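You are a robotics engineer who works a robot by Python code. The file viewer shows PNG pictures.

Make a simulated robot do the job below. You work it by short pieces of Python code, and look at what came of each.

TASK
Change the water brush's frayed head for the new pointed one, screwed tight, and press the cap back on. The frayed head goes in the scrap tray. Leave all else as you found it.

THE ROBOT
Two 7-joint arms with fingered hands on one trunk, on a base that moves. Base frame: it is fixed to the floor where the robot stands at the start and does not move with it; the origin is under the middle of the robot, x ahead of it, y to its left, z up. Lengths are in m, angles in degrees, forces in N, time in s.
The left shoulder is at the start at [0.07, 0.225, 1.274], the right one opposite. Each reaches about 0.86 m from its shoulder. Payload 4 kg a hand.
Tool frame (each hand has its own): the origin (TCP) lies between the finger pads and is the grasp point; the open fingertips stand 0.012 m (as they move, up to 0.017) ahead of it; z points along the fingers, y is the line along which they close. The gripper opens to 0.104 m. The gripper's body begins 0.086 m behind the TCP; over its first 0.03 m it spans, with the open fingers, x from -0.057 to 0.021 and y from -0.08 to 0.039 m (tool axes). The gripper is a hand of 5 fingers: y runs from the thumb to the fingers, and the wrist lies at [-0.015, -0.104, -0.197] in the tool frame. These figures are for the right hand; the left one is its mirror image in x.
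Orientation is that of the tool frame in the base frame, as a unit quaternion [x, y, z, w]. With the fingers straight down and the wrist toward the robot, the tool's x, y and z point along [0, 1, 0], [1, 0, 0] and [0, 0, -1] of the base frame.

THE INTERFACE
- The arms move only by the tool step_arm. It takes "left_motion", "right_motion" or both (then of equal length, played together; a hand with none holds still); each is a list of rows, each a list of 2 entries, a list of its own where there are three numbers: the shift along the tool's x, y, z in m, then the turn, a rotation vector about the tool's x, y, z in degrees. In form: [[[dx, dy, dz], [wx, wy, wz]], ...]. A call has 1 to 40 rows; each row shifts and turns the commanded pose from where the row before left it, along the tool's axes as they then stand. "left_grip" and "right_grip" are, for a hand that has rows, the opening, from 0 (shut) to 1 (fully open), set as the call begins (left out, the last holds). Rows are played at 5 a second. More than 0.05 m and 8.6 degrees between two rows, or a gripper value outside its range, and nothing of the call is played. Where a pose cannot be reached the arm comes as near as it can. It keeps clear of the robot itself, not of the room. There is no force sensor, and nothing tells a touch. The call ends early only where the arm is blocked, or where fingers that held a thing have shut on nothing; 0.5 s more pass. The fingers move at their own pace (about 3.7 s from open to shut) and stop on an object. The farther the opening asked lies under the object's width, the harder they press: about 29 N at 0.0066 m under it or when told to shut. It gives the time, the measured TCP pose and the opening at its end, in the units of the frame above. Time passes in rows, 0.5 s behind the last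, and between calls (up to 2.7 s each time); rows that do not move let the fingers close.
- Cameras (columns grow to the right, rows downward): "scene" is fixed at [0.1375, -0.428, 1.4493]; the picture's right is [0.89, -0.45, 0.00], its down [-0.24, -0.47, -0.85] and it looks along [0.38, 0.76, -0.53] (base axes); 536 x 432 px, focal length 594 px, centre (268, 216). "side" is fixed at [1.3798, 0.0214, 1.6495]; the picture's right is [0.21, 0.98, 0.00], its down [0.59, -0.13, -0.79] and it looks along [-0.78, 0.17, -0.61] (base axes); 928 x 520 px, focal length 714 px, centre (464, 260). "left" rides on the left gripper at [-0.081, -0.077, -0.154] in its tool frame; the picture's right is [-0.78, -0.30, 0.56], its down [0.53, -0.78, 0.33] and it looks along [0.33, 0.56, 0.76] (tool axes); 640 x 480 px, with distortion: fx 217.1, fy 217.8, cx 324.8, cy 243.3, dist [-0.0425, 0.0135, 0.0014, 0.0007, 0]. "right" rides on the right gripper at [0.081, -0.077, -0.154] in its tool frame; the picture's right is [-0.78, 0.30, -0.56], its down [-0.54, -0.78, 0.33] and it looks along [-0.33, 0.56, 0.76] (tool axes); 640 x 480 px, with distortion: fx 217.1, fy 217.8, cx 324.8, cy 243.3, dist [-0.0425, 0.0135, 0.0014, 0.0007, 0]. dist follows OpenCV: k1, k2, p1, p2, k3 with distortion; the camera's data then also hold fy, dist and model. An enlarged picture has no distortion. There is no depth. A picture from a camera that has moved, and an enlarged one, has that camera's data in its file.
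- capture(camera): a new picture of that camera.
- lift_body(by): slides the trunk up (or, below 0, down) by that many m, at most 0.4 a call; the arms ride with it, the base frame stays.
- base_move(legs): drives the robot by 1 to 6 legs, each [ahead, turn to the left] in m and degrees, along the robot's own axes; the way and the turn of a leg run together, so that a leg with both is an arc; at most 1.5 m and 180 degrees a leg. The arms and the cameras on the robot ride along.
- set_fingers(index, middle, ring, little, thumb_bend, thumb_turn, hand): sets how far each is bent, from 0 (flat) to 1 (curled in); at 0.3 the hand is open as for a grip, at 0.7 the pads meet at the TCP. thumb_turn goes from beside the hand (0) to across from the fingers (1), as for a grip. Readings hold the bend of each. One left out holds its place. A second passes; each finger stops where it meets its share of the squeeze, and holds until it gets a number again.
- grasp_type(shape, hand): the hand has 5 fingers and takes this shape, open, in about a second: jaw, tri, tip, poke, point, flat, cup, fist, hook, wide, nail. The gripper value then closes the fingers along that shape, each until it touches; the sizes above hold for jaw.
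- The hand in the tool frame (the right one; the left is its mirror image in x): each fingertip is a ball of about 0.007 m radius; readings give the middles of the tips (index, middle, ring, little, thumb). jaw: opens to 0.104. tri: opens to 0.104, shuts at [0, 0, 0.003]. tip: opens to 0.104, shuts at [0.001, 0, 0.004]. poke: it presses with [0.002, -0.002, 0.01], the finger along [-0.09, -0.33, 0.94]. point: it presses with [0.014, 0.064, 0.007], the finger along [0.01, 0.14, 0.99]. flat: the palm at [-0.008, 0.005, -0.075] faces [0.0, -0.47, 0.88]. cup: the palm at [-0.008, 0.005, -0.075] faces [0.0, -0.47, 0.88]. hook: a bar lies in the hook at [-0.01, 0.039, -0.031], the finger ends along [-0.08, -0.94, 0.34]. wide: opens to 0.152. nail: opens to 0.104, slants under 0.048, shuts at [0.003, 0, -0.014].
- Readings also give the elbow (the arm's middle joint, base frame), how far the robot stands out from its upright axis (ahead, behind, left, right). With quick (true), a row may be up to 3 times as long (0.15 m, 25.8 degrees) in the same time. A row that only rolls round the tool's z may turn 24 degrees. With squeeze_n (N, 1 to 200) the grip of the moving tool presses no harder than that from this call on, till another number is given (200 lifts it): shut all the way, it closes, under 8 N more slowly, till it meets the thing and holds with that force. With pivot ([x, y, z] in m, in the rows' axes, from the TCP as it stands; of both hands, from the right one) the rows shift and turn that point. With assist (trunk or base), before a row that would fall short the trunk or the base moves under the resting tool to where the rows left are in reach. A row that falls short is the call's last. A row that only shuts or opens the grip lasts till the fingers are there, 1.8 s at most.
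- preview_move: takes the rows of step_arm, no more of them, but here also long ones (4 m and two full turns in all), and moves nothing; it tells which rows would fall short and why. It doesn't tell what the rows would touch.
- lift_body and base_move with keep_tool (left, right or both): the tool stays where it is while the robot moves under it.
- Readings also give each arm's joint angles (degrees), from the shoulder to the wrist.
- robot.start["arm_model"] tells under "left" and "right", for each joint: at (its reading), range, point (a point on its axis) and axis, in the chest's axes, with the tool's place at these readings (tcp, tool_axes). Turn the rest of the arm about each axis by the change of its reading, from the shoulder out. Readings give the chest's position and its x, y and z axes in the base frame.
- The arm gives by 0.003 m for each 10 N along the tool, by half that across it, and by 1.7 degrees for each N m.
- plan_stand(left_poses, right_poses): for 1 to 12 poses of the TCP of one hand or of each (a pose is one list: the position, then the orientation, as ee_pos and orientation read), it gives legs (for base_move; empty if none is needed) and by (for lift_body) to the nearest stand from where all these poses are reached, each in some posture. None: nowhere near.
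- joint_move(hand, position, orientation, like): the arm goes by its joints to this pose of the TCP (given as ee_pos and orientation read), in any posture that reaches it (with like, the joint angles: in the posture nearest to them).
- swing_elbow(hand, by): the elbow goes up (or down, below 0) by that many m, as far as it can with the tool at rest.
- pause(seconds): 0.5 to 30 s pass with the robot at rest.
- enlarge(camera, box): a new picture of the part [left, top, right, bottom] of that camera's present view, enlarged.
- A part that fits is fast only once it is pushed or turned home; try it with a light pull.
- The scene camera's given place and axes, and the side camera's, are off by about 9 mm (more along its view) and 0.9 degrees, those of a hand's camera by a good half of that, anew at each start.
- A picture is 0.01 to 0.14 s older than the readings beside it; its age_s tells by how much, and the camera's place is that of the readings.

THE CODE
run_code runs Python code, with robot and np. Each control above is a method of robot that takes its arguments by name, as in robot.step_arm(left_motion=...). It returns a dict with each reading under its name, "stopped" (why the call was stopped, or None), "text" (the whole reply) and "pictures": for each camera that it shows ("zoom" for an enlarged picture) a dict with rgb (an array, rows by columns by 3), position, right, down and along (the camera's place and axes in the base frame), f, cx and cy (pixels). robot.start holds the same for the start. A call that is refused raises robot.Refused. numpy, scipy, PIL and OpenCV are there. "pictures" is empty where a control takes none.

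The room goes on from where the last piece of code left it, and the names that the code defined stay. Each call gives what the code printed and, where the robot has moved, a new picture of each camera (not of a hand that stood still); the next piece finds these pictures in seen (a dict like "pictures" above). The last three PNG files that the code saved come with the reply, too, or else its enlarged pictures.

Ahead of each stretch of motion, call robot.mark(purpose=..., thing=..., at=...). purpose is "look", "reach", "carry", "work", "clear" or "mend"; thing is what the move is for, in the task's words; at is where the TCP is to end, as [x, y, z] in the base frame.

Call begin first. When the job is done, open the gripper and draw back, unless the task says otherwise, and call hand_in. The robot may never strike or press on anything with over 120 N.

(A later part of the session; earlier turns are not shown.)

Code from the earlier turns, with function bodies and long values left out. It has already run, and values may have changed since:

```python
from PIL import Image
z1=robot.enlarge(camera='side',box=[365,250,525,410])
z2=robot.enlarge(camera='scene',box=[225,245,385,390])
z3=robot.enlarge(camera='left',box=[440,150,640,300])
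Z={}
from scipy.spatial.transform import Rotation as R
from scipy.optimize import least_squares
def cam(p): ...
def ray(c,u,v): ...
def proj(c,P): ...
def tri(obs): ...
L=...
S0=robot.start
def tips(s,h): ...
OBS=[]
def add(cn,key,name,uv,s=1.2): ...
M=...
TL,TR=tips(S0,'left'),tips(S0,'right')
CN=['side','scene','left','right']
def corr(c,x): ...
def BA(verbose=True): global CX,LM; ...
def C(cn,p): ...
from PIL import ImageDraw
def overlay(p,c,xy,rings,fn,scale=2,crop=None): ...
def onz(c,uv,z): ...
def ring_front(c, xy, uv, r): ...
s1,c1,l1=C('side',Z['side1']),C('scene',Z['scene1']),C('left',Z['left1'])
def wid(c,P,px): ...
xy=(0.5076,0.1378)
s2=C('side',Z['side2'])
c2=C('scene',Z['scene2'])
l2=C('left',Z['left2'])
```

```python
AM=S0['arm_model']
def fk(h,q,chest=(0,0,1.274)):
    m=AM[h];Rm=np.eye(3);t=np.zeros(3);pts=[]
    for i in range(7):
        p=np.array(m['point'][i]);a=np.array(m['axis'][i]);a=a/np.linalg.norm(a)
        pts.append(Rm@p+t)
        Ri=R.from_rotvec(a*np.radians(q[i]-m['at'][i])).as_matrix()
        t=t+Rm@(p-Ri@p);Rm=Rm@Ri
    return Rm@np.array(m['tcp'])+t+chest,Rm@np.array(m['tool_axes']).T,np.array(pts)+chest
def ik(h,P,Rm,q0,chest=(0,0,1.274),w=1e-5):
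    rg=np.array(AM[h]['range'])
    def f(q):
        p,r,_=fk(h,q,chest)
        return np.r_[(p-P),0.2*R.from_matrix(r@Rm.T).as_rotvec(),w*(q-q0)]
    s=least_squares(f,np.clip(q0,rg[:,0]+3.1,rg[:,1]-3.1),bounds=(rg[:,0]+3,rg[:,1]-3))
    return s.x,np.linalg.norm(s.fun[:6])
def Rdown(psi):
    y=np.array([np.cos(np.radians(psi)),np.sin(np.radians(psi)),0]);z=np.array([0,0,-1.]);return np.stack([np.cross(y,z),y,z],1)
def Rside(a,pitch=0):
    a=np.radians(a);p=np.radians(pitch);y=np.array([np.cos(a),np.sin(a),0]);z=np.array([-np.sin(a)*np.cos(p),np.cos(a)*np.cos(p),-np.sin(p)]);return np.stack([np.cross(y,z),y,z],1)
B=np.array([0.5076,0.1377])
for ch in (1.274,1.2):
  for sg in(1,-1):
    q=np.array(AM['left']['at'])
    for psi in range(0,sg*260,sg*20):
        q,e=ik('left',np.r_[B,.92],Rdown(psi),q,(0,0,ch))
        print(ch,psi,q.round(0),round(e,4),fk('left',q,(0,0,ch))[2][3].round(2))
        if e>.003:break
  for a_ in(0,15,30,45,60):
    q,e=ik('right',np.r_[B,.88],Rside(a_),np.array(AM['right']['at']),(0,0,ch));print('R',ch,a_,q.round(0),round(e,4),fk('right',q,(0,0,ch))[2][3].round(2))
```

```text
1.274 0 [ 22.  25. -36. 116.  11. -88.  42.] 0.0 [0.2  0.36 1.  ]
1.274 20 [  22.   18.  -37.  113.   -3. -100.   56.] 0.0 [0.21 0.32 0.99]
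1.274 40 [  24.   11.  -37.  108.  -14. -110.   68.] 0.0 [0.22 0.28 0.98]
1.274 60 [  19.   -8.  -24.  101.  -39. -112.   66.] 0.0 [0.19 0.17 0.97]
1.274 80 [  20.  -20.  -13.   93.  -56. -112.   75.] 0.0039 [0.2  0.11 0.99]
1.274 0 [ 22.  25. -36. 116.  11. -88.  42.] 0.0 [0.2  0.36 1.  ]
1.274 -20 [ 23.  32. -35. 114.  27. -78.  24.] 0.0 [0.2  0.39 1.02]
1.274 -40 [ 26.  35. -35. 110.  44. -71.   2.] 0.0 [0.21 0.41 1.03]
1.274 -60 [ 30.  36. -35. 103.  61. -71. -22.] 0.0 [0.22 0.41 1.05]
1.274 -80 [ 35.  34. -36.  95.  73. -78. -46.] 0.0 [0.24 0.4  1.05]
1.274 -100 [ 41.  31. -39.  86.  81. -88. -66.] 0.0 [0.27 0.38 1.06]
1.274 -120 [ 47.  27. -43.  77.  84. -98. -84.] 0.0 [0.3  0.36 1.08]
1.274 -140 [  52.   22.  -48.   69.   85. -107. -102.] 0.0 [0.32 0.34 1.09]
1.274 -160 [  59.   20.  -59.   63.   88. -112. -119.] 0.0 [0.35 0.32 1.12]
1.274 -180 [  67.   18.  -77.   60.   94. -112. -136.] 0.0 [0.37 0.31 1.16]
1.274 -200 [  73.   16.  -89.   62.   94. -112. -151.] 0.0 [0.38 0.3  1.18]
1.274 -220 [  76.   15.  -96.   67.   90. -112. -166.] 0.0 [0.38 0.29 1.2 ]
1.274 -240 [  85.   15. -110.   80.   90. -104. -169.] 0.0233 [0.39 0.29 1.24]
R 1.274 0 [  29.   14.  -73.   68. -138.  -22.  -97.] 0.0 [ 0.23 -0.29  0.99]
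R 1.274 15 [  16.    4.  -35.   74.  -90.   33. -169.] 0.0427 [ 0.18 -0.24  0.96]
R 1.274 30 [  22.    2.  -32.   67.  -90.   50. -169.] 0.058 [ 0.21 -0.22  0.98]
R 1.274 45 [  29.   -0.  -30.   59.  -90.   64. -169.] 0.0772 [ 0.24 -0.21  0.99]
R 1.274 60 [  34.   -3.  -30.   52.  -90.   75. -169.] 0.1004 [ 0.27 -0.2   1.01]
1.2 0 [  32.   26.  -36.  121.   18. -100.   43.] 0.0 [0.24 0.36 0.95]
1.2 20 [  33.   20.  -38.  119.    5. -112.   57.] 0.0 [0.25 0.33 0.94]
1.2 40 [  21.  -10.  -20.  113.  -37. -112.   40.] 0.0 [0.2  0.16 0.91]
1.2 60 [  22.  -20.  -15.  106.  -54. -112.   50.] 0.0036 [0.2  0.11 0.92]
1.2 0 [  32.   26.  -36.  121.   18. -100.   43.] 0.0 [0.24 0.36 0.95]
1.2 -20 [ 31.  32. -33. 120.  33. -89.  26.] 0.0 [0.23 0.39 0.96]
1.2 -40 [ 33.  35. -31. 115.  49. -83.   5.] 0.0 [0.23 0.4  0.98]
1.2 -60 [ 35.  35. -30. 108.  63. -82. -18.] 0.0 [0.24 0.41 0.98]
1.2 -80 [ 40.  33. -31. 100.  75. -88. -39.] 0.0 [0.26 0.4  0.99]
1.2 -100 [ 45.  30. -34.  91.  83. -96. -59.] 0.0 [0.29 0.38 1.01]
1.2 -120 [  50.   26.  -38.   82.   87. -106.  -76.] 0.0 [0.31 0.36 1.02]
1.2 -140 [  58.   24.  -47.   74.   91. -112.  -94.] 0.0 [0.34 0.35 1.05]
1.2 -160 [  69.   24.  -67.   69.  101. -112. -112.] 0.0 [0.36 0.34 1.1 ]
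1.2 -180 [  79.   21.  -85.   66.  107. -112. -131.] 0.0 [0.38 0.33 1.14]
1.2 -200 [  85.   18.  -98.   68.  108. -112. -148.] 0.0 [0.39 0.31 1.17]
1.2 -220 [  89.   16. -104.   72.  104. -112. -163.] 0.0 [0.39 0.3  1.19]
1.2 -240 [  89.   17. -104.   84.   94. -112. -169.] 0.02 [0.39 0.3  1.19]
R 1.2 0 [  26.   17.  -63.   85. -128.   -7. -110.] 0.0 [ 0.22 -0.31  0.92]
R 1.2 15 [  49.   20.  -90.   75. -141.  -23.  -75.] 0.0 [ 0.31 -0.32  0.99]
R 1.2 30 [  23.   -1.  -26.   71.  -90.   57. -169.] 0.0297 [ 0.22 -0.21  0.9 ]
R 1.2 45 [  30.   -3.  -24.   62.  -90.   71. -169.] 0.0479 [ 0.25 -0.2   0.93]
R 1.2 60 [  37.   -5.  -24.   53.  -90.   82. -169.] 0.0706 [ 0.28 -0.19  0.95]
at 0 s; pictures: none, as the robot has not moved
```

```python
def rows_from(P0,R0,poses):
    rows=[]
    for P,Rm in poses:
        rows.append([(R0.T@(P-P0)).tolist(),np.degrees(R.from_matrix(R0.T@Rm).as_rotvec()).tolist()]);P0,R0=P,Rm
    return rows
def pose(s,h): return np.array(s[h+'_ee_pos']),R.from_quat(s[h+'_orientation']).as_matrix()
def lin(P0,R0,P1,R1,n):
    rv=R.from_matrix(R0.T@R1).as_rotvec()
    return [(P0+(P1-P0)*t,R0@R.from_rotvec(rv*t).as_matrix()) for t in np.arange(1,n+1)/n]
P0,R0=pose(S0,'right')
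for a_,p_ in((0,0),(0,10),(15,0),(15,10),(30,0),(30,10),(45,0),(45,10)):
    R1=Rside(a_,p_);P1=np.r_[B,.88];Pp=P1-R1[:,2]*.08+[0,0,.01]
    ps=lin(P0,R0,Pp,R1,16)+lin(Pp,R1,P1,R1,4)
    r=robot.preview_move(right_motion=rows_from(P0,R0,ps));print(a_,p_,r['text'])
    sols=[]
    for q0 in ([30,15,-40,50,60,-30,20],[50,30,-80,50,-140,-20,-80],[50,30,-80,50,-120,30,-130],[30,5,-10,50,-60,40,160]):
        q,e=ik('right',P1,R1,np.array(q0,float));print('    ',q.round(0),round(e,4))
```

```text
0 0 every row is in reach
right fingertips at the last pose, as now bent (base frame): [[0.566, 0.141, 0.886], [0.567, 0.142, 0.869], [0.567, 0.138, 0.852], [0.565, 0.119, 0.837], [0.449, 0.139, 0.88]]
     [  6. -11. -15.  68.  98. -37. -22.] 0.0
     [  29.   14.  -72.   68. -139.  -21.  -96.] 0.0
     [  35.   15.  -82.   68. -122.  -26. -106.] 0.0
     [  8.  -5. -25.  68. -68.  30. 154.] 0.0
0 10 every row is in reach
right fingertips at the last pose, as now bent (base frame): [[0.566, 0.141, 0.885], [0.567, 0.139, 0.868], [0.567, 0.133, 0.852], [0.565, 0.111, 0.841], [0.449, 0.139, 0.879]]
     [  9.  -1. -31.  76.  87. -22.  -2.] 0.0
     [  25.   15.  -63.   76. -150.   -5.  -97.] 0.0
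     [  29.   16.  -70.   76. -116.   -8. -126.] 0.0
     [ 17.   9. -49.  76. -67.   9. 169.] 0.0
15 0 every row is in reach
right fingertips at the last pose, as now bent (base frame): [[0.562, 0.155, 0.886], [0.563, 0.157, 0.869], [0.564, 0.153, 0.852], [0.567, 0.134, 0.837], [0.45, 0.124, 0.88]]
     [ 16.  -8. -17.  57. 100. -51. -20.] 0.0
     [  45.   13.  -93.   57. -146.  -35.  -71.] 0.0
     [  16.    4.  -35.   74.  -90.   33. -169.] 0.0427
     [ 18.  -2. -27.  57. -67.  45. 158.] 0.0
15 10 every row is in reach
right fingertips at the last pose, as now bent (base frame): [[0.563, 0.156, 0.885], [0.564, 0.155, 0.868], [0.566, 0.148, 0.852], [0.57, 0.127, 0.841], [0.45, 0.124, 0.879]]
     [ 17.  -2. -26.  66.  93. -42.  -9.] 0.0
     [  48.   17.  -94.   66. -145.  -22.  -77.] 0.0
     [  21.    8.  -44.   75.  -90.   28. -169.] 0.0236
     [ 20.   3. -36.  66. -76.  36. 169.] 0.0
30 0 right hand would fall short: row 13, 14, 15, 16, 19 (row 13: joint 7 at its end (1 is at the shoulder); short by 0.012 m and 3.0 degrees; another posture of the arm reaches the last pose; with assist the robot looks for a place from which the rows are in reach)
right fingertips at the last pose, as now bent (base frame): [[0.556, 0.169, 0.886], [0.557, 0.17, 0.869], [0.559, 0.167, 0.852], [0.566, 0.149, 0.837], [0.455, 0.11, 0.88]]
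     [ 30.  -9. -15.  36. 100. -67. -25.] 0.0
     [  52.    4. -104.   36. -157.  -54.  -51.] 0.0
     [  22.    2.  -32.   67.  -90.   50. -169.] 0.058
     [ 32.  -5. -27.  36. -67.  64. 154.] 0.0
30 10 right hand would fall short: row 14, 15, 16, 19 (row 14: joint 7 at its end (1 is at the shoulder); short by 0.015 m and 4.0 degrees; another posture of the arm reaches the last pose; with assist the robot looks for a place from which the rows are in reach)
right fingertips at the last pose, as now bent (base frame): [[0.556, 0.17, 0.885], [0.557, 0.169, 0.869], [0.561, 0.163, 0.852], [0.57, 0.143, 0.841], [0.455, 0.11, 0.88]]
     [ 28.  -5. -24.  49.  96. -60. -17.] 0.0
     [  57.    9. -108.   49. -157.  -42.  -56.] 0.0
     [  27.    6.  -41.   69.  -90.   44. -169.] 0.0444
     [ 30.  -1. -34.  49. -73.  56. 162.] 0.0
45 0 right hand would fall short: row 12, 13, 14, 15, 16 (row 12: joint 7 at its end (1 is at the shoulder); short by 0.018 m and 5.0 degrees; the last pose is in reach with the trunk moved by -0.15 m; with assist the robot looks for a place from which the rows are in reach)
right fingertips at the last pose, as now bent (base frame): [[0.546, 0.181, 0.886], [0.546, 0.182, 0.869], [0.549, 0.179, 0.852], [0.561, 0.164, 0.837], [0.464, 0.097, 0.88]]
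     [ 47. -12. -11.   7.  94. -80. -35.] 0.0161
     [  53.  -10. -117.    7. -158.  -76.  -40.] 0.0161
     [  29.   -0.  -30.   59.  -90.   64. -169.] 0.0772
     [ 48. -11. -27.   7. -70.  79. 145.] 0.0163
45 10 right hand would fall short: row 12, 13, 14, 15, 16 (row 12: joint 7 at its end (1 is at the shoulder); short by 0.008 m and 2.0 degrees; the last pose is in reach with the trunk moved by -0.1 m; with assist the robot looks for a place from which the rows are in reach)
right fingertips at the last pose, as now bent (base frame): [[0.546, 0.181, 0.885], [0.548, 0.18, 0.868], [0.553, 0.175, 0.852], [0.566, 0.159, 0.841], [0.464, 0.097, 0.879]]
     [ 50. -13. -14.   7.  91. -77. -37.] 0.0023
     [  55.  -10. -120.    7. -160.  -74.  -42.] 0.0023
     [  33.    4.  -40.   63.  -90.   58. -169.] 0.0686
     [ 50. -12. -28.   7. -75.  77. 143.] 0.0024
at 0 s; pictures: scene, side
```

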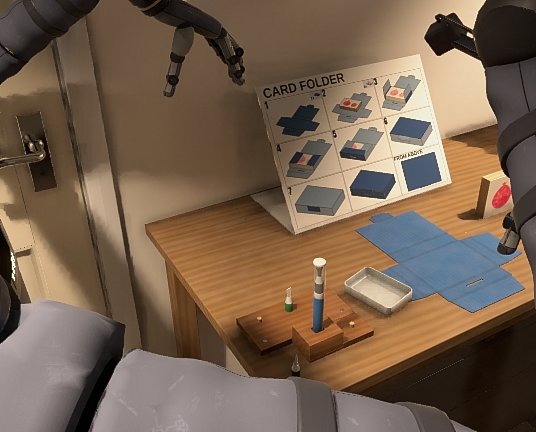

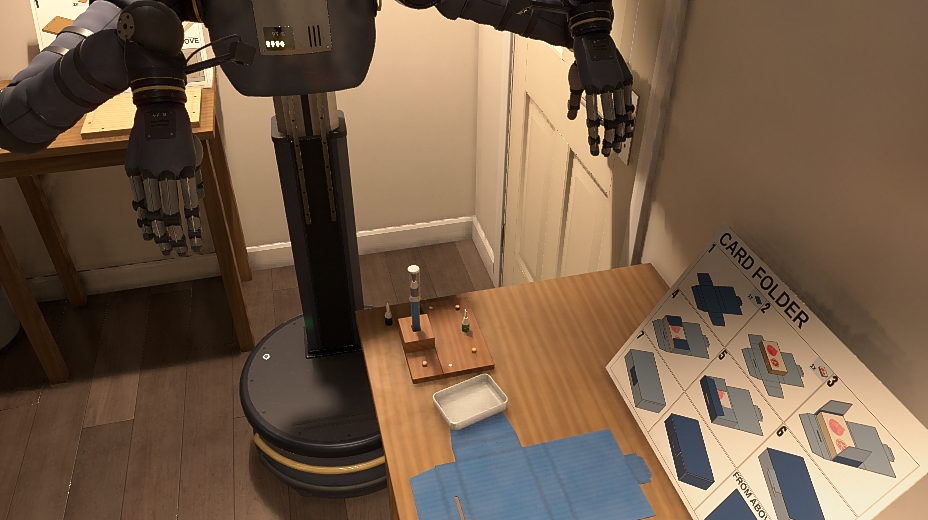

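```python
H=np.array([0.4477,0.0982])
P0,R0=pose(S0,'left')
for psi in(70,80,90,100):
    ps=lin(P0,R0,np.r_[B,1.0],Rdown(20),8)+lin(np.r_[B,1.0],Rdown(20),np.r_[H,.90],Rdown(psi),10)+lin(np.r_[H,.90],Rdown(psi),np.r_[H,.815],Rdown(psi),3)
    print(psi,robot.preview_move(left_motion=rows_from(P0,R0,ps))['text'].split('\n')[0],ik('left',np.r_[H,.815],Rdown(psi),np.array([19,0,-24,90,-39,-100,66.])))
def RsideL(phi,pitch=0):
    a=np.radians(phi);p=np.radians(pitch);y=np.array([-np.sin(a),np.cos(a),0]);z=np.array([np.cos(a)*np.cos(p),np.sin(a)*np.cos(p),-np.sin(p)]);return np.stack([np.cross(y,z),y,z],1)
for phi,p_ in((-120,0),(-120,10),(-130,10)):
    R1=RsideL(phi,p_);P1=np.r_[B,.885];Pp=P1-R1[:,2]*.05+[0,0,.04]
    ps=lin(P0,R0,Pp,R1,20)+lin(Pp,R1,P1,R1,4)
    print(phi,p_,robot.preview_move(left_motion=rows_from(P0,R0,ps))['text'].split('\n')[0],ik('left',P1,R1,np.array([30,30,-30,60,80,-80,0.])))
for sg in(1,-1):
    q=np.array([45,10,-45,90,30,-85,20.])
    for psi in range(40,40+sg*220,sg*20):
        q,e=ik('right',np.r_[B,.92],Rdown(psi),q)
        print(psi,q.round(0),round(e,4),fk('right',q)[2][3].round(2))
        if e>.003:break
for psi in(-20,-30,-45):print(psi,ik('right',np.r_[H,.815],Rdown(psi),np.array([35,0,-45,80,-20,-100,70.])))
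s0=C('side',S0['pictures']['side'])
for n,uv in(('card',(606,368)),('tablecorner',(356,311)),('tc2',(651,264))):print(n,onz(s0,uv,.801))
```

```text
70 every row is in reach (array([   7.13260123,  -11.89272486,  -27.57066409,   91.93647651,
        -45.54071469, -105.32075256,   87.37206885]), np.float64(9.198162785323301e-07))
80 every row is in reach (array([   9.15419542,  -15.06253564,  -24.7259111 ,   87.82830998,
        -47.71598076, -108.96320026,   94.4103634 ]), np.float64(1.189802091769639e-06))
90 every row is in reach (array([  11.30536116,  -18.30312145,  -20.92311889,   83.67535962,
        -49.71448572, -111.99999963,  101.38708606]), np.float64(1.548814637701643e-06))
100 left hand would fall short: row 18 (row 18: joint 6, 7 at its end (1 is at the shoulder); short by 0.012 m and 8.0 degrees; another posture of the arm reaches the last pose; with assist the robot looks for a place from which the rows are in reach) (array([  11.87043536,  -20.        ,  -17.39944709,   81.75775534,
        -50.19435954, -112.        ,  108.60900471]), np.float64(0.012212797141837504))
-120 0 every row is in reach (array([ 28.74907702,  16.05844963,  -7.79702643,  38.74711106,
       108.78753856, -91.24186767, -22.2915171 ]), np.float64(3.5571204108717984e-06))
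-120 10 every row is in reach (array([ 25.35899607,  19.18119219, -10.34079715,  51.05196111,
       105.41993581, -85.1384094 , -20.03305391]), np.float64(1.866668722577492e-06))
-130 10 every row is in reach (array([ 36.1298169 ,  16.81256036, -14.23395866,  34.40762327,
       102.6853885 , -95.62206156, -27.5291527 ]), np.float64(5.201848773504896e-06))
40 [ 40.  -1. -57.  88.  20. -75.  22.] 0.0 [ 0.29 -0.2   1.03]
60 [ 43.   1. -56.  84.  37. -70.  -1.] 0.0 [ 0.3  -0.21  1.04]
80 [ 47.  -0. -54.  76.  53. -71. -26.] 0.0 [ 0.32 -0.21  1.06]
100 [ 51.  -4. -53.  65.  66. -77. -51.] 0.0 [ 0.33 -0.19  1.08]
120 [ 56.  -9. -52.  50.  73. -85. -75.] 0.0 [ 0.35 -0.16  1.1 ]
140 [  64.  -18.  -53.   29.   76.  -94. -100.] 0.0 [ 0.35 -0.11  1.15]
160 [  74.  -20.  -90.   22.  111.  -92. -119.] 0.0155 [ 0.36 -0.09  1.19]
40 [ 40.  -1. -57.  88.  20. -75.  22.] 0.0 [ 0.29 -0.2   1.03]
20 [ 37.  -6. -57.  87.   5. -83.  41.] 0.0 [ 0.28 -0.17  1.02]
0 [ 36. -12. -57.  83.  -7. -92.  57.] 0.0 [ 0.27 -0.14  1.02]
-20 [  36.  -19.  -56.   75.  -16. -101.   73.] 0.0 [ 0.26 -0.1   1.03]
-40 [  50.  -20.  -69.   63.    3. -110.  102.] 0.0 [ 0.31 -0.09  1.08]
-60 [  67.  -20.  -90.   56.   42. -109.  133.] 0.0128 [ 0.35 -0.09  1.16]
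-20 (array([ 21.16867681,  -9.99726207, -60.04078957,  81.03390804,
       -23.02696799, -93.251175  ,  77.64979318]), np.float64(6.641730391586403e-07))
-30 (array([ 21.19513815, -13.77887189, -58.36480817,  76.50337042,
       -26.20271147, -97.51601433,  84.93176901]), np.float64(9.430789593001162e-07))
-45 (array([  22.14325437,  -19.44765268,  -54.98489517,   68.60369399,
        -29.42949272, -103.12199378,   96.1827006 ]), np.float64(1.571426985750113e-06))
card [0.62929019 0.42990715 0.801     ]
tablecorner [0.40325296 0.04550776 0.801     ]
tc2 [0.38517171 0.61934356 0.801     ]
at 0 s; pictures: scene, side
```

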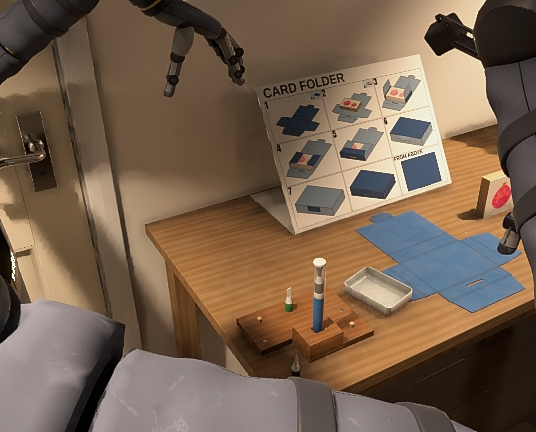

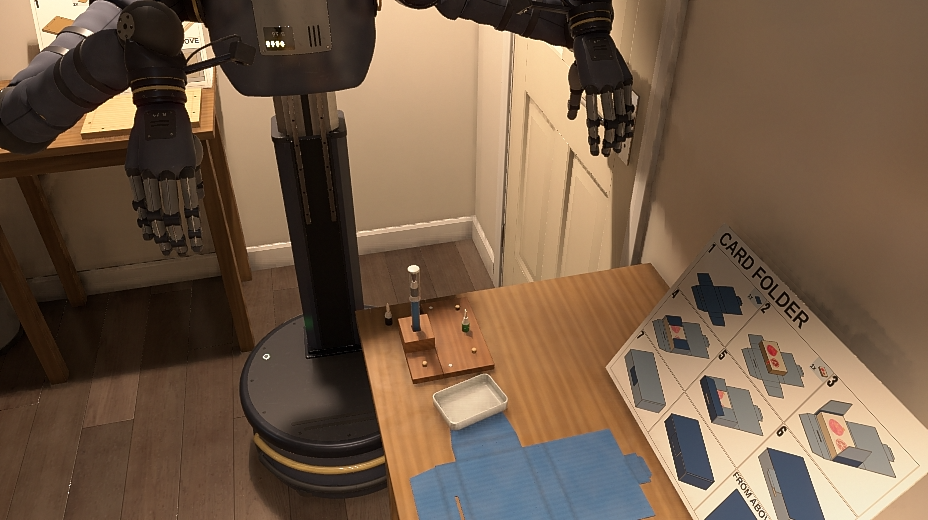

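```python
robot.mark(purpose='reach',thing='water brush barrel and cap',at=[0.5076,0.1377,0.878])
r=robot.grasp_type(shape='tri',hand='right')
S=robot.grasp_type(shape='tri',hand='left')
print(S['text'])
```

```text
t: 1.8
left_ee_pos: [0.4607, 0.4155, 1.1455]
left_orientation: [0.707, 0.707, 0.001, 0.0]
left_opening: 0.1019
left_shape: tri
left_bend: [0.31, 0.3, 0.93, 0.92, 0.3, 0.97]
left_fingertips: [[-0.0088, 0.0579, 0.0031], [0.0087, 0.0594, 0.0041], [0.0247, -0.0072, -0.0511], [0.0371, -0.0078, -0.0556], [0.0001, -0.0587, 0.0016]]
left_joint angles: [15.3, 70.2, 11.7, 119.2, 68.6, -89.5, 23.6]
left_elbow: [0.1156, 0.5382, 1.1728]
right_ee_pos: [0.5867, -0.1438, 1.1477]
right_orientation: [0.707, 0.707, 0.0, 0.0]
right_opening: 0.1022
right_shape: tri
right_bend: [0.31, 0.3, 0.95, 0.96, 0.3, 0.97]
right_fingertips: [[0.0098, 0.0583, 0.003], [-0.0091, 0.0587, 0.0037], [-0.0254, -0.0076, -0.055], [-0.037, -0.0078, -0.0622], [0.0, -0.06, 0.0026]]
right_joint angles: [69.7, 32.1, -49.8, 104.5, -134.5, 100.7, -129.4]
right_elbow: [0.3433, -0.3912, 1.1863]
trunk travel left (down, up): [-0.769, 0.171]
robot x, y, heading: [-0.0029, 0.0019, 0.0]
stands out: [0.663, 0.27, 0.612, 0.465]
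chest position: [-0.0004, 0.0006, 1.274]
chest axes: [[1.0, 0.0, -0.0001], [0.0, 1.0, -0.0001], [0.0001, 0.0001, 1.0]]
at 2 s; pictures: scene, side
```

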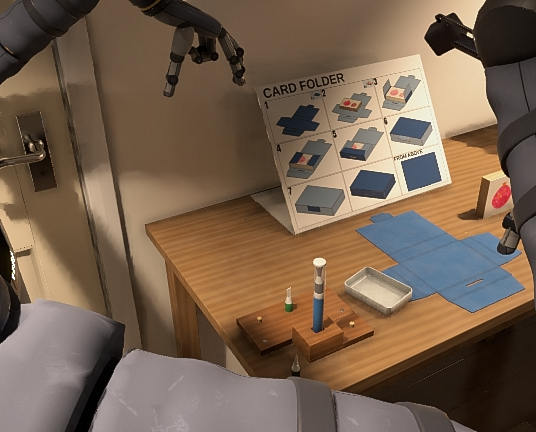

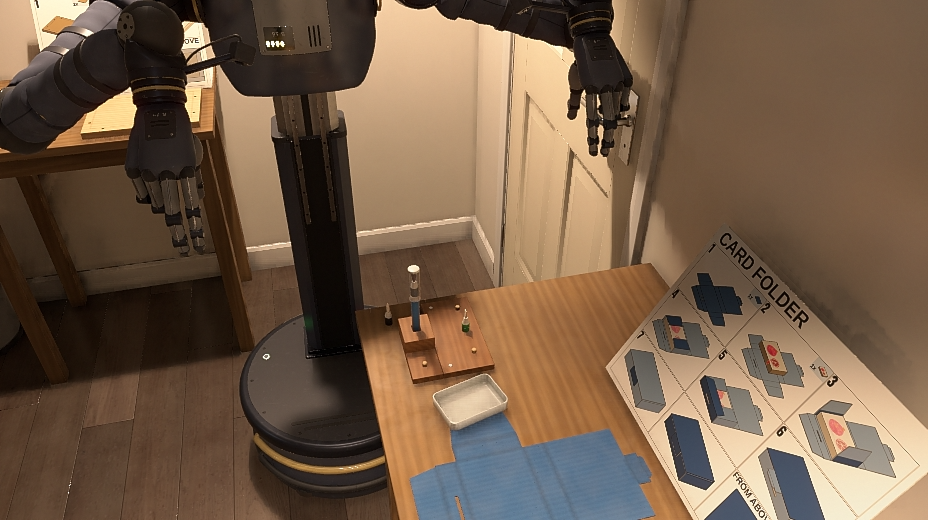

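```python
CMD={h:pose(S,h) for h in('left','right')}
def ease(n):
    t=np.arange(1,n+1)/n; return 0.5*t+0.5*(3*t*t-2*t**3)
def curve(h,pts,R1,n,start=None):
    P0,R0=start or CMD[h]; cp=np.array([P0]+[np.array(p,float) for p in pts]); rv=R.from_matrix(R0.T@R1).as_rotvec(); out=[]
    for t in ease(n):
        q=cp
        while len(q)>1: q=q[:-1]*(1-t)+q[1:]*t
        out.append((q[0],R0@R.from_rotvec(rv*t).as_matrix()))
    return out
def psi_of(Rm): return np.degrees(np.arctan2(Rm[1,1],Rm[0,1]))
def show(s):
    print('t',s['t'],'stopped',s['stopped'],'chest',s['chest position'])
    for h in('left','right'):
        P,Rm=pose(s,h)
        print(h,P,'err mm',((P-CMD[h][0])*1000).round(1),'rot err',np.degrees(R.from_matrix(Rm@CMD[h][1].T).as_rotvec()).round(1),'psi',round(psi_of(Rm),1),'open',s[h+'_opening'],'q',s[h+'_joint angles'])
        print('   tips',[s[h+'_fingertips'][i] for i in(0,1,4)],s[h+'_bend'])
def go(left=None,right=None,preview=False,**kw):
    global S
    n=max(len(left or []),len(right or []));a={}
    for h,ps in(('left',left),('right',right)):
        if ps:
            ps=list(ps)+[ps[-1]]*(n-len(ps));a[h+'_motion']=rows_from(*CMD[h],ps)
    if preview:
        t=robot.preview_move(**a)['text'].split('\n')[0];print(t);return t.startswith('every')
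    S=robot.step_arm(**a,**kw)
    for h,ps in(('left',left),('right',right)):
        if ps: CMD[h]=ps[-1]
    if S['stopped'] or not S['text'].startswith('t:'): print(S['text'][:500])
    show(S);return S
RR=Rside(15);PR=np.r_[B,.878]
rp=curve('right',[[0.54,0.0,0.90],PR-RR[:,2]*.04],RR,20)
lp=curve('left',[[0.505,0.16,1.08],np.r_[B,.992]],Rdown(-20),20)
if go(lp,rp,preview=True):
    robot.mark(purpose='reach',thing='water brush barrel and cap',at=rp[-1][0].tolist())
    go(lp,rp,left_grip=0.33,right_grip=0.3)
```

```text
every row is in reach
t 7.3 stopped None chest [-0.0004, 0.0004, 1.2742]
left [0.5069 0.1357 0.9923] err mm [-0.7 -2.   0.3] rot err [ 0.2 -0.   0. ] psi -20.0 open 0.0339 q [36.5, 37.0, -41.0, 119.6, 35.7, -84.8, 32.5]
   tips [[-0.0091, 0.023, 0.0041], [0.0091, 0.0238, 0.0025], [0.0001, -0.025, 0.0023]] [0.57, 0.57, 0.95, 0.96, 0.58, 1.0]
right [0.5152 0.0991 0.8776] err mm [-2.8  0.  -0.4] rot err [-0.1  0.2  0.1] psi 15.1 open 0.0311 q [55.0, 15.1, -113.5, 57.5, -123.7, -44.5, -78.1]
   tips [[0.009, 0.0222, 0.0037], [-0.0086, 0.0229, 0.0041], [-0.0001, -0.0233, 0.0027]] [0.58, 0.58, 0.95, 0.96, 0.58, 1.0]
at 7 s; pictures: scene, right, left, side
```

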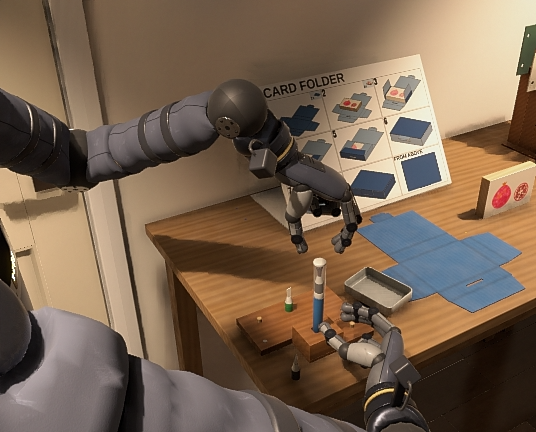

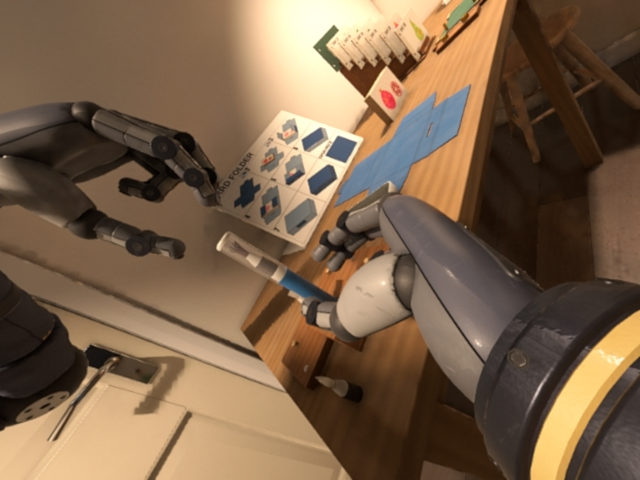

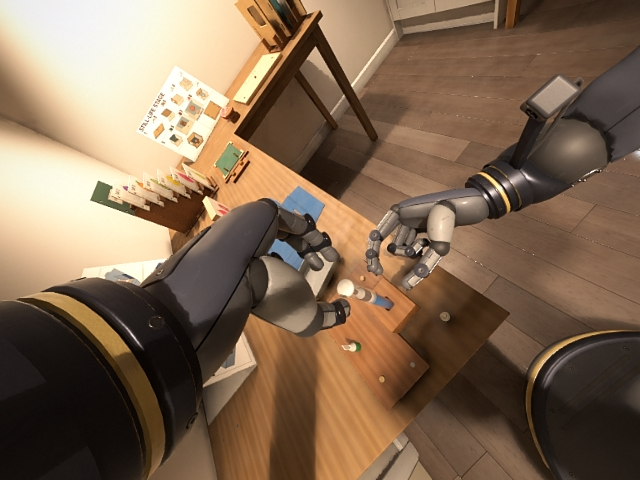

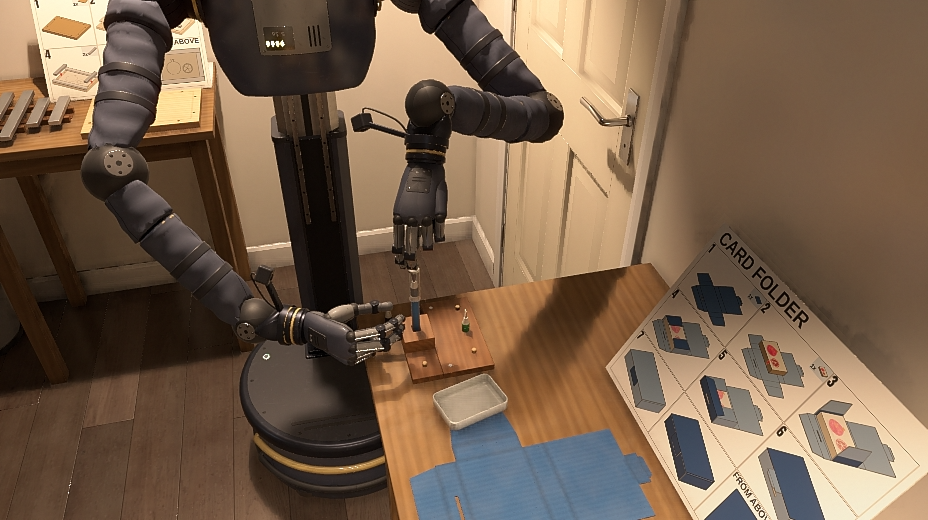

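```python
def zoom(cn,P,half,s=None,marks=(),fn=None,key=None,gamma=0.75,drawtips=True):
    s=s or S
    c0=C(cn,robot.capture(camera=cn)['pictures'][cn]) if cn in('left','right') else C(cn,S0['pictures'][cn])
    W,Hh={'scene':(536,432),'side':(928,520)}.get(cn,(640,480))
    u,v=proj(c0,P);hp=max(half*c0['f']/((np.array(P)-c0['position'])@c0['along']),Hh/12)
    box=[int(max(u-hp*W/Hh,0)),int(max(v-hp,0)),int(min(u+hp*W/Hh,W)),int(min(v+hp,Hh))]
    p=robot.enlarge(camera=cn,box=box)['pictures']['zoom'];c=C(cn,p)
    if key: Z[key]=p
    im=Image.fromarray(p['rgb']).point(lambda v:255*(v/255)**gamma);d=ImageDraw.Draw(im)
    if drawtips:
      for h in('left','right'):
        for i in(0,1,4):
            T=tips(s,h)[i];dep=(T-c['position'])@c['along']
            if dep>0.02:
                q=proj(c,T);rr=.007*c['f']/dep;d.ellipse([q[0]-rr,q[1]-rr,q[0]+rr,q[1]+rr],outline=(0,255,255))
    for m in marks:
        ctr,rad=np.array(m[0]),m[1]
        d.line([tuple(proj(c,ctr+[rad*np.cos(t),rad*np.sin(t),0])) for t in np.linspace(0,2*np.pi,40)],fill=(0,255,0))
    im.save(fn or f'z_{cn}.png');return c
mk=[(np.r_[B,.9604],.0092),(np.r_[B,.901],.0092)]
for cn in('scene','right','left'):
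    c=zoom(cn,np.r_[B,.935],.085,marks=mk,key=cn+'3')
    print(cn,{h:[proj(c,tips(S,h)[i]).round(0).tolist() for i in(0,1,4)] for h in('left','right')})
S3=S
```

```text
scene {'left': [[339.0, 116.0], [330.0, 86.0], [209.0, 110.0]], 'right': [[365.0, 332.0], [363.0, 365.0], [288.0, 404.0]]}
right {'left': [[217.0, 101.0], [226.0, 96.0], [133.0, 219.0]], 'right': [[502.0, 239.0], [538.0, 262.0], [482.0, 367.0]]}
left {'left': [[246.0, 129.0], [198.0, 155.0], [270.0, 286.0]], 'right': [[372.0, 163.0], [385.0, 173.0], [475.0, 212.0]]}
at 7 s; pictures: z_scene.png, z_right.png, z_left.png
```

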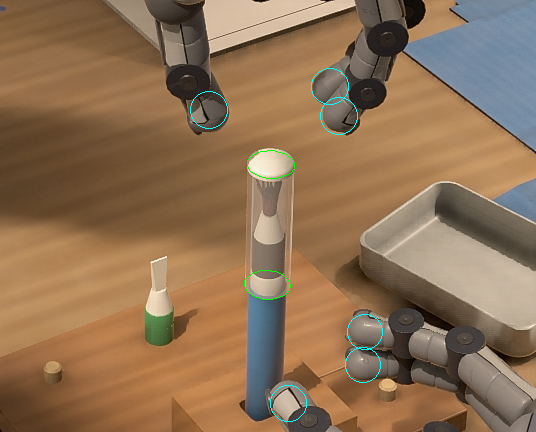

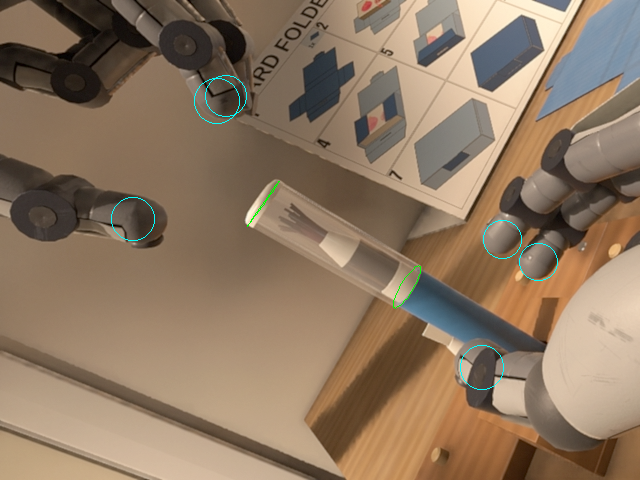

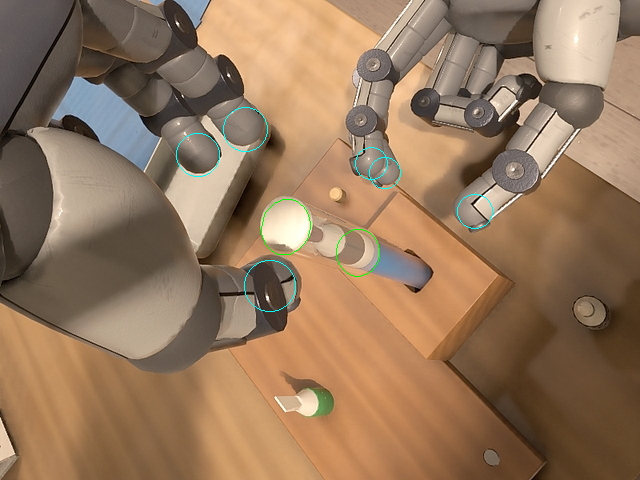

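```python
def sync(*hs):
    for h in hs: CMD[h]=(pose(S,h)[0],CMD[h][1])
sync('left','right')
PR=np.r_[B,.878]-RR[:,2]*.002
RL=Rdown(-20);PL=np.r_[B,.940]-RL[:,1]*.0012
robot.mark(purpose='reach',thing='water brush barrel and cap',at=PL.tolist())
go(curve('left',[PL+[0,0,.04],PL],RL,7),curve('right',[PR-RR[:,2]*.03,PR],RR,7),left_grip=0.27,right_grip=0.23)
for cn in('scene','right','left'):
    c=zoom(cn,np.r_[B,.91],.06,marks=mk)
```

```text
t 9.2 stopped None chest [-0.0004, 0.0007, 1.2741]
left [0.5093 0.1398 0.9409] err mm [2.8 1.7 0.9] rot err [ 0.1 -0.1  0. ] psi -20.0 open 0.0287 q [30.9, 37.7, -42.6, 116.0, 31.4, -76.8, 31.3]
   tips [[-0.0084, 0.0197, 0.0046], [0.0089, 0.0202, 0.0036], [0.0007, -0.0212, 0.0032]] [0.6, 0.59, 0.95, 0.96, 0.59, 1.0]
right [0.5098 0.1357 0.8784] err mm [ 1.7 -0.1  0.4] rot err [-0.3  0.2  0.1] psi 15.1 open 0.0235 q [53.6, 11.0, -111.8, 55.9, -122.6, -41.9, -80.4]
   tips [[0.0094, 0.019, 0.0038], [-0.0096, 0.0184, 0.0039], [-0.0001, -0.0196, 0.0029]] [0.61, 0.61, 0.95, 0.96, 0.62, 1.0]
at 9 s; pictures: scene, right, left, side, z_scene.png, z_right.png, z_left.png
```

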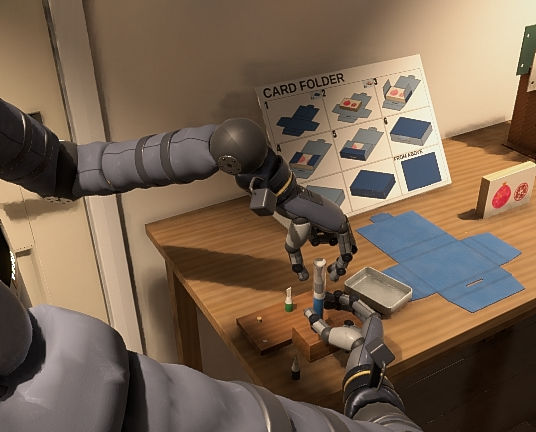

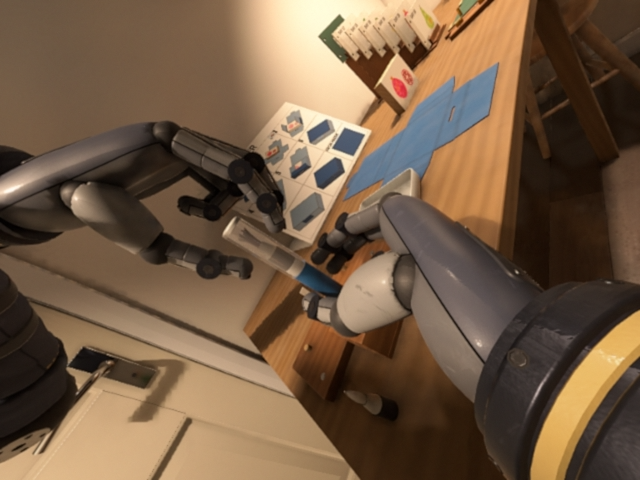

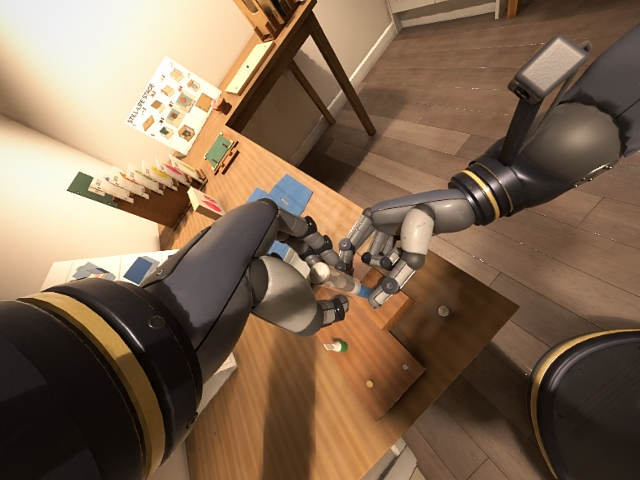

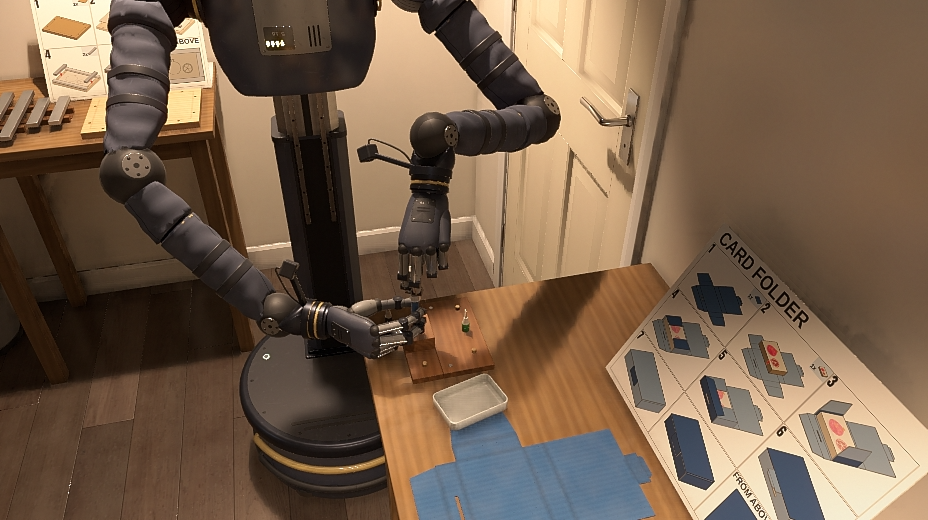

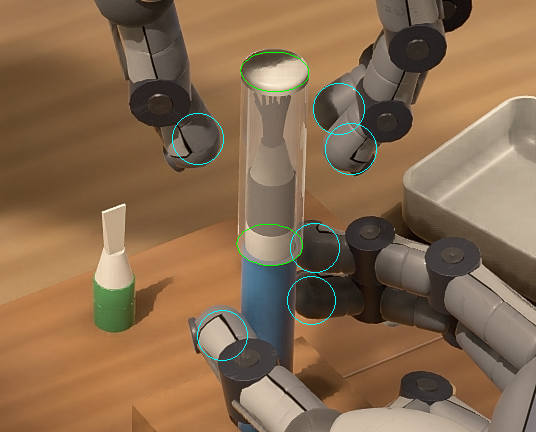

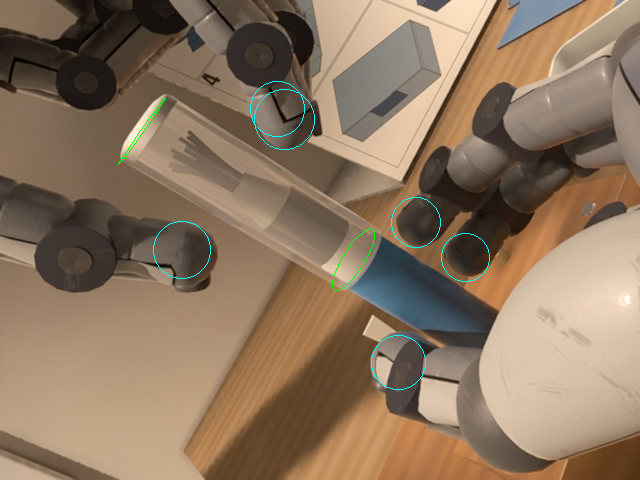

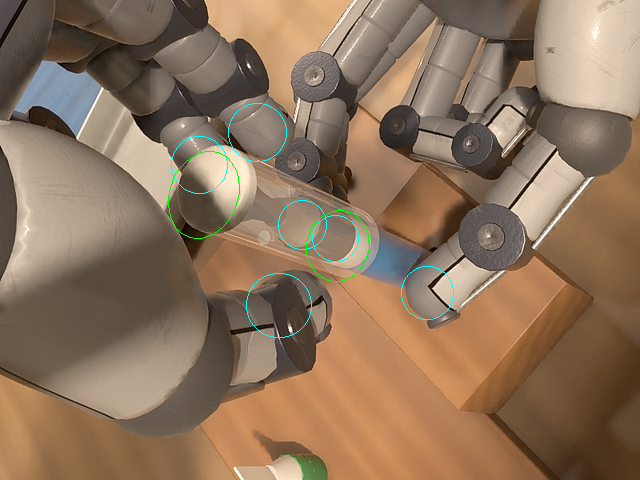

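```python
S4=S
for h,off in(('left',[-0.081,-0.077,-0.154]),('right',[0.081,-0.077,-0.154])):
    P,Rm=pose(S,h);print(h,P+Rm@off,seen[h]['position'])
for cn,P,hf in(('left',[0.5,0.15,0.84],.12),('right',[0.5,0.15,0.89],.10),('side',np.r_[B,.91],.06)):
    c=zoom(cn,P,hf,key=cn+'4',drawtips=False)
    print(cn,{n:proj(c,LM[n]).round(0).tolist() for n in LM if 0<proj(c,LM[n])[0]<640 and 0<proj(c,LM[n])[1]<480})
    print(cn,{h:[proj(c,tips(S,h)[i]).round(0).tolist() for i in(0,1,4)] for h in('left','right')})
```

```text
left [0.40903128 0.08975697 1.09467867] [0.4074 0.0901 1.0918]
right [ 0.47574036 -0.03265223  0.9602747 ] [ 0.4763 -0.034   0.9593]
left {'E': [73.0, 117.0], 'F': [138.0, 30.0], 'G': [4.0, 39.0], 'blk++': [261.0, 207.0], 'blk+-': [318.0, 139.0], 'blk-+': [335.0, 291.0], 'blk--': [402.0, 213.0], 'brd++': [149.0, 249.0], 'brd+-': [268.0, 96.0], 'btip': [476.0, 238.0], 'captop': [184.0, 155.0], 'gtip': [205.0, 331.0], 'peg1': [311.0, 419.0], 'peg3': [191.0, 257.0], 'peg4': [263.0, 145.0], 'scr1': [397.0, 379.0], 'scr2': [221.0, 185.0]}
left {'left': [[220.0, 119.0], [185.0, 139.0], [233.0, 224.0]], 'right': [[247.0, 175.0], [267.0, 183.0], [323.0, 216.0]]}
right {'A': [413.0, 73.0], 'E': [496.0, 26.0], 'blk++': [429.0, 223.0], 'blk+-': [500.0, 223.0], 'blk-+': [384.0, 334.0], 'blk--': [447.0, 362.0], 'brd++': [417.0, 173.0], 'brd+-': [567.0, 140.0], 'brd-+': [309.0, 409.0], 'btip': [412.0, 461.0], 'captop': [180.0, 126.0], 'gtip': [327.0, 252.0], 'peg1': [338.0, 368.0], 'peg3': [410.0, 205.0], 'peg4': [506.0, 180.0], 'scr1': [371.0, 428.0], 'scr2': [470.0, 178.0]}
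right {'left': [[277.0, 120.0], [272.0, 114.0], [210.0, 205.0]], 'right': [[361.0, 187.0], [394.0, 210.0], [350.0, 278.0]]}
side {'blk-+': [548.0, 386.0], 'blk--': [371.0, 410.0], 'btip': [305.0, 317.0], 'captop': [460.0, 110.0], 'scr1': [564.0, 345.0]}
side {'left': [[427.0, 234.0], [492.0, 238.0], [490.0, 136.0]], 'right': [[507.0, 370.0], [508.0, 421.0], [446.0, 313.0]]}
at 9 s; pictures: z_left.png, z_right.png, z_side.png
```

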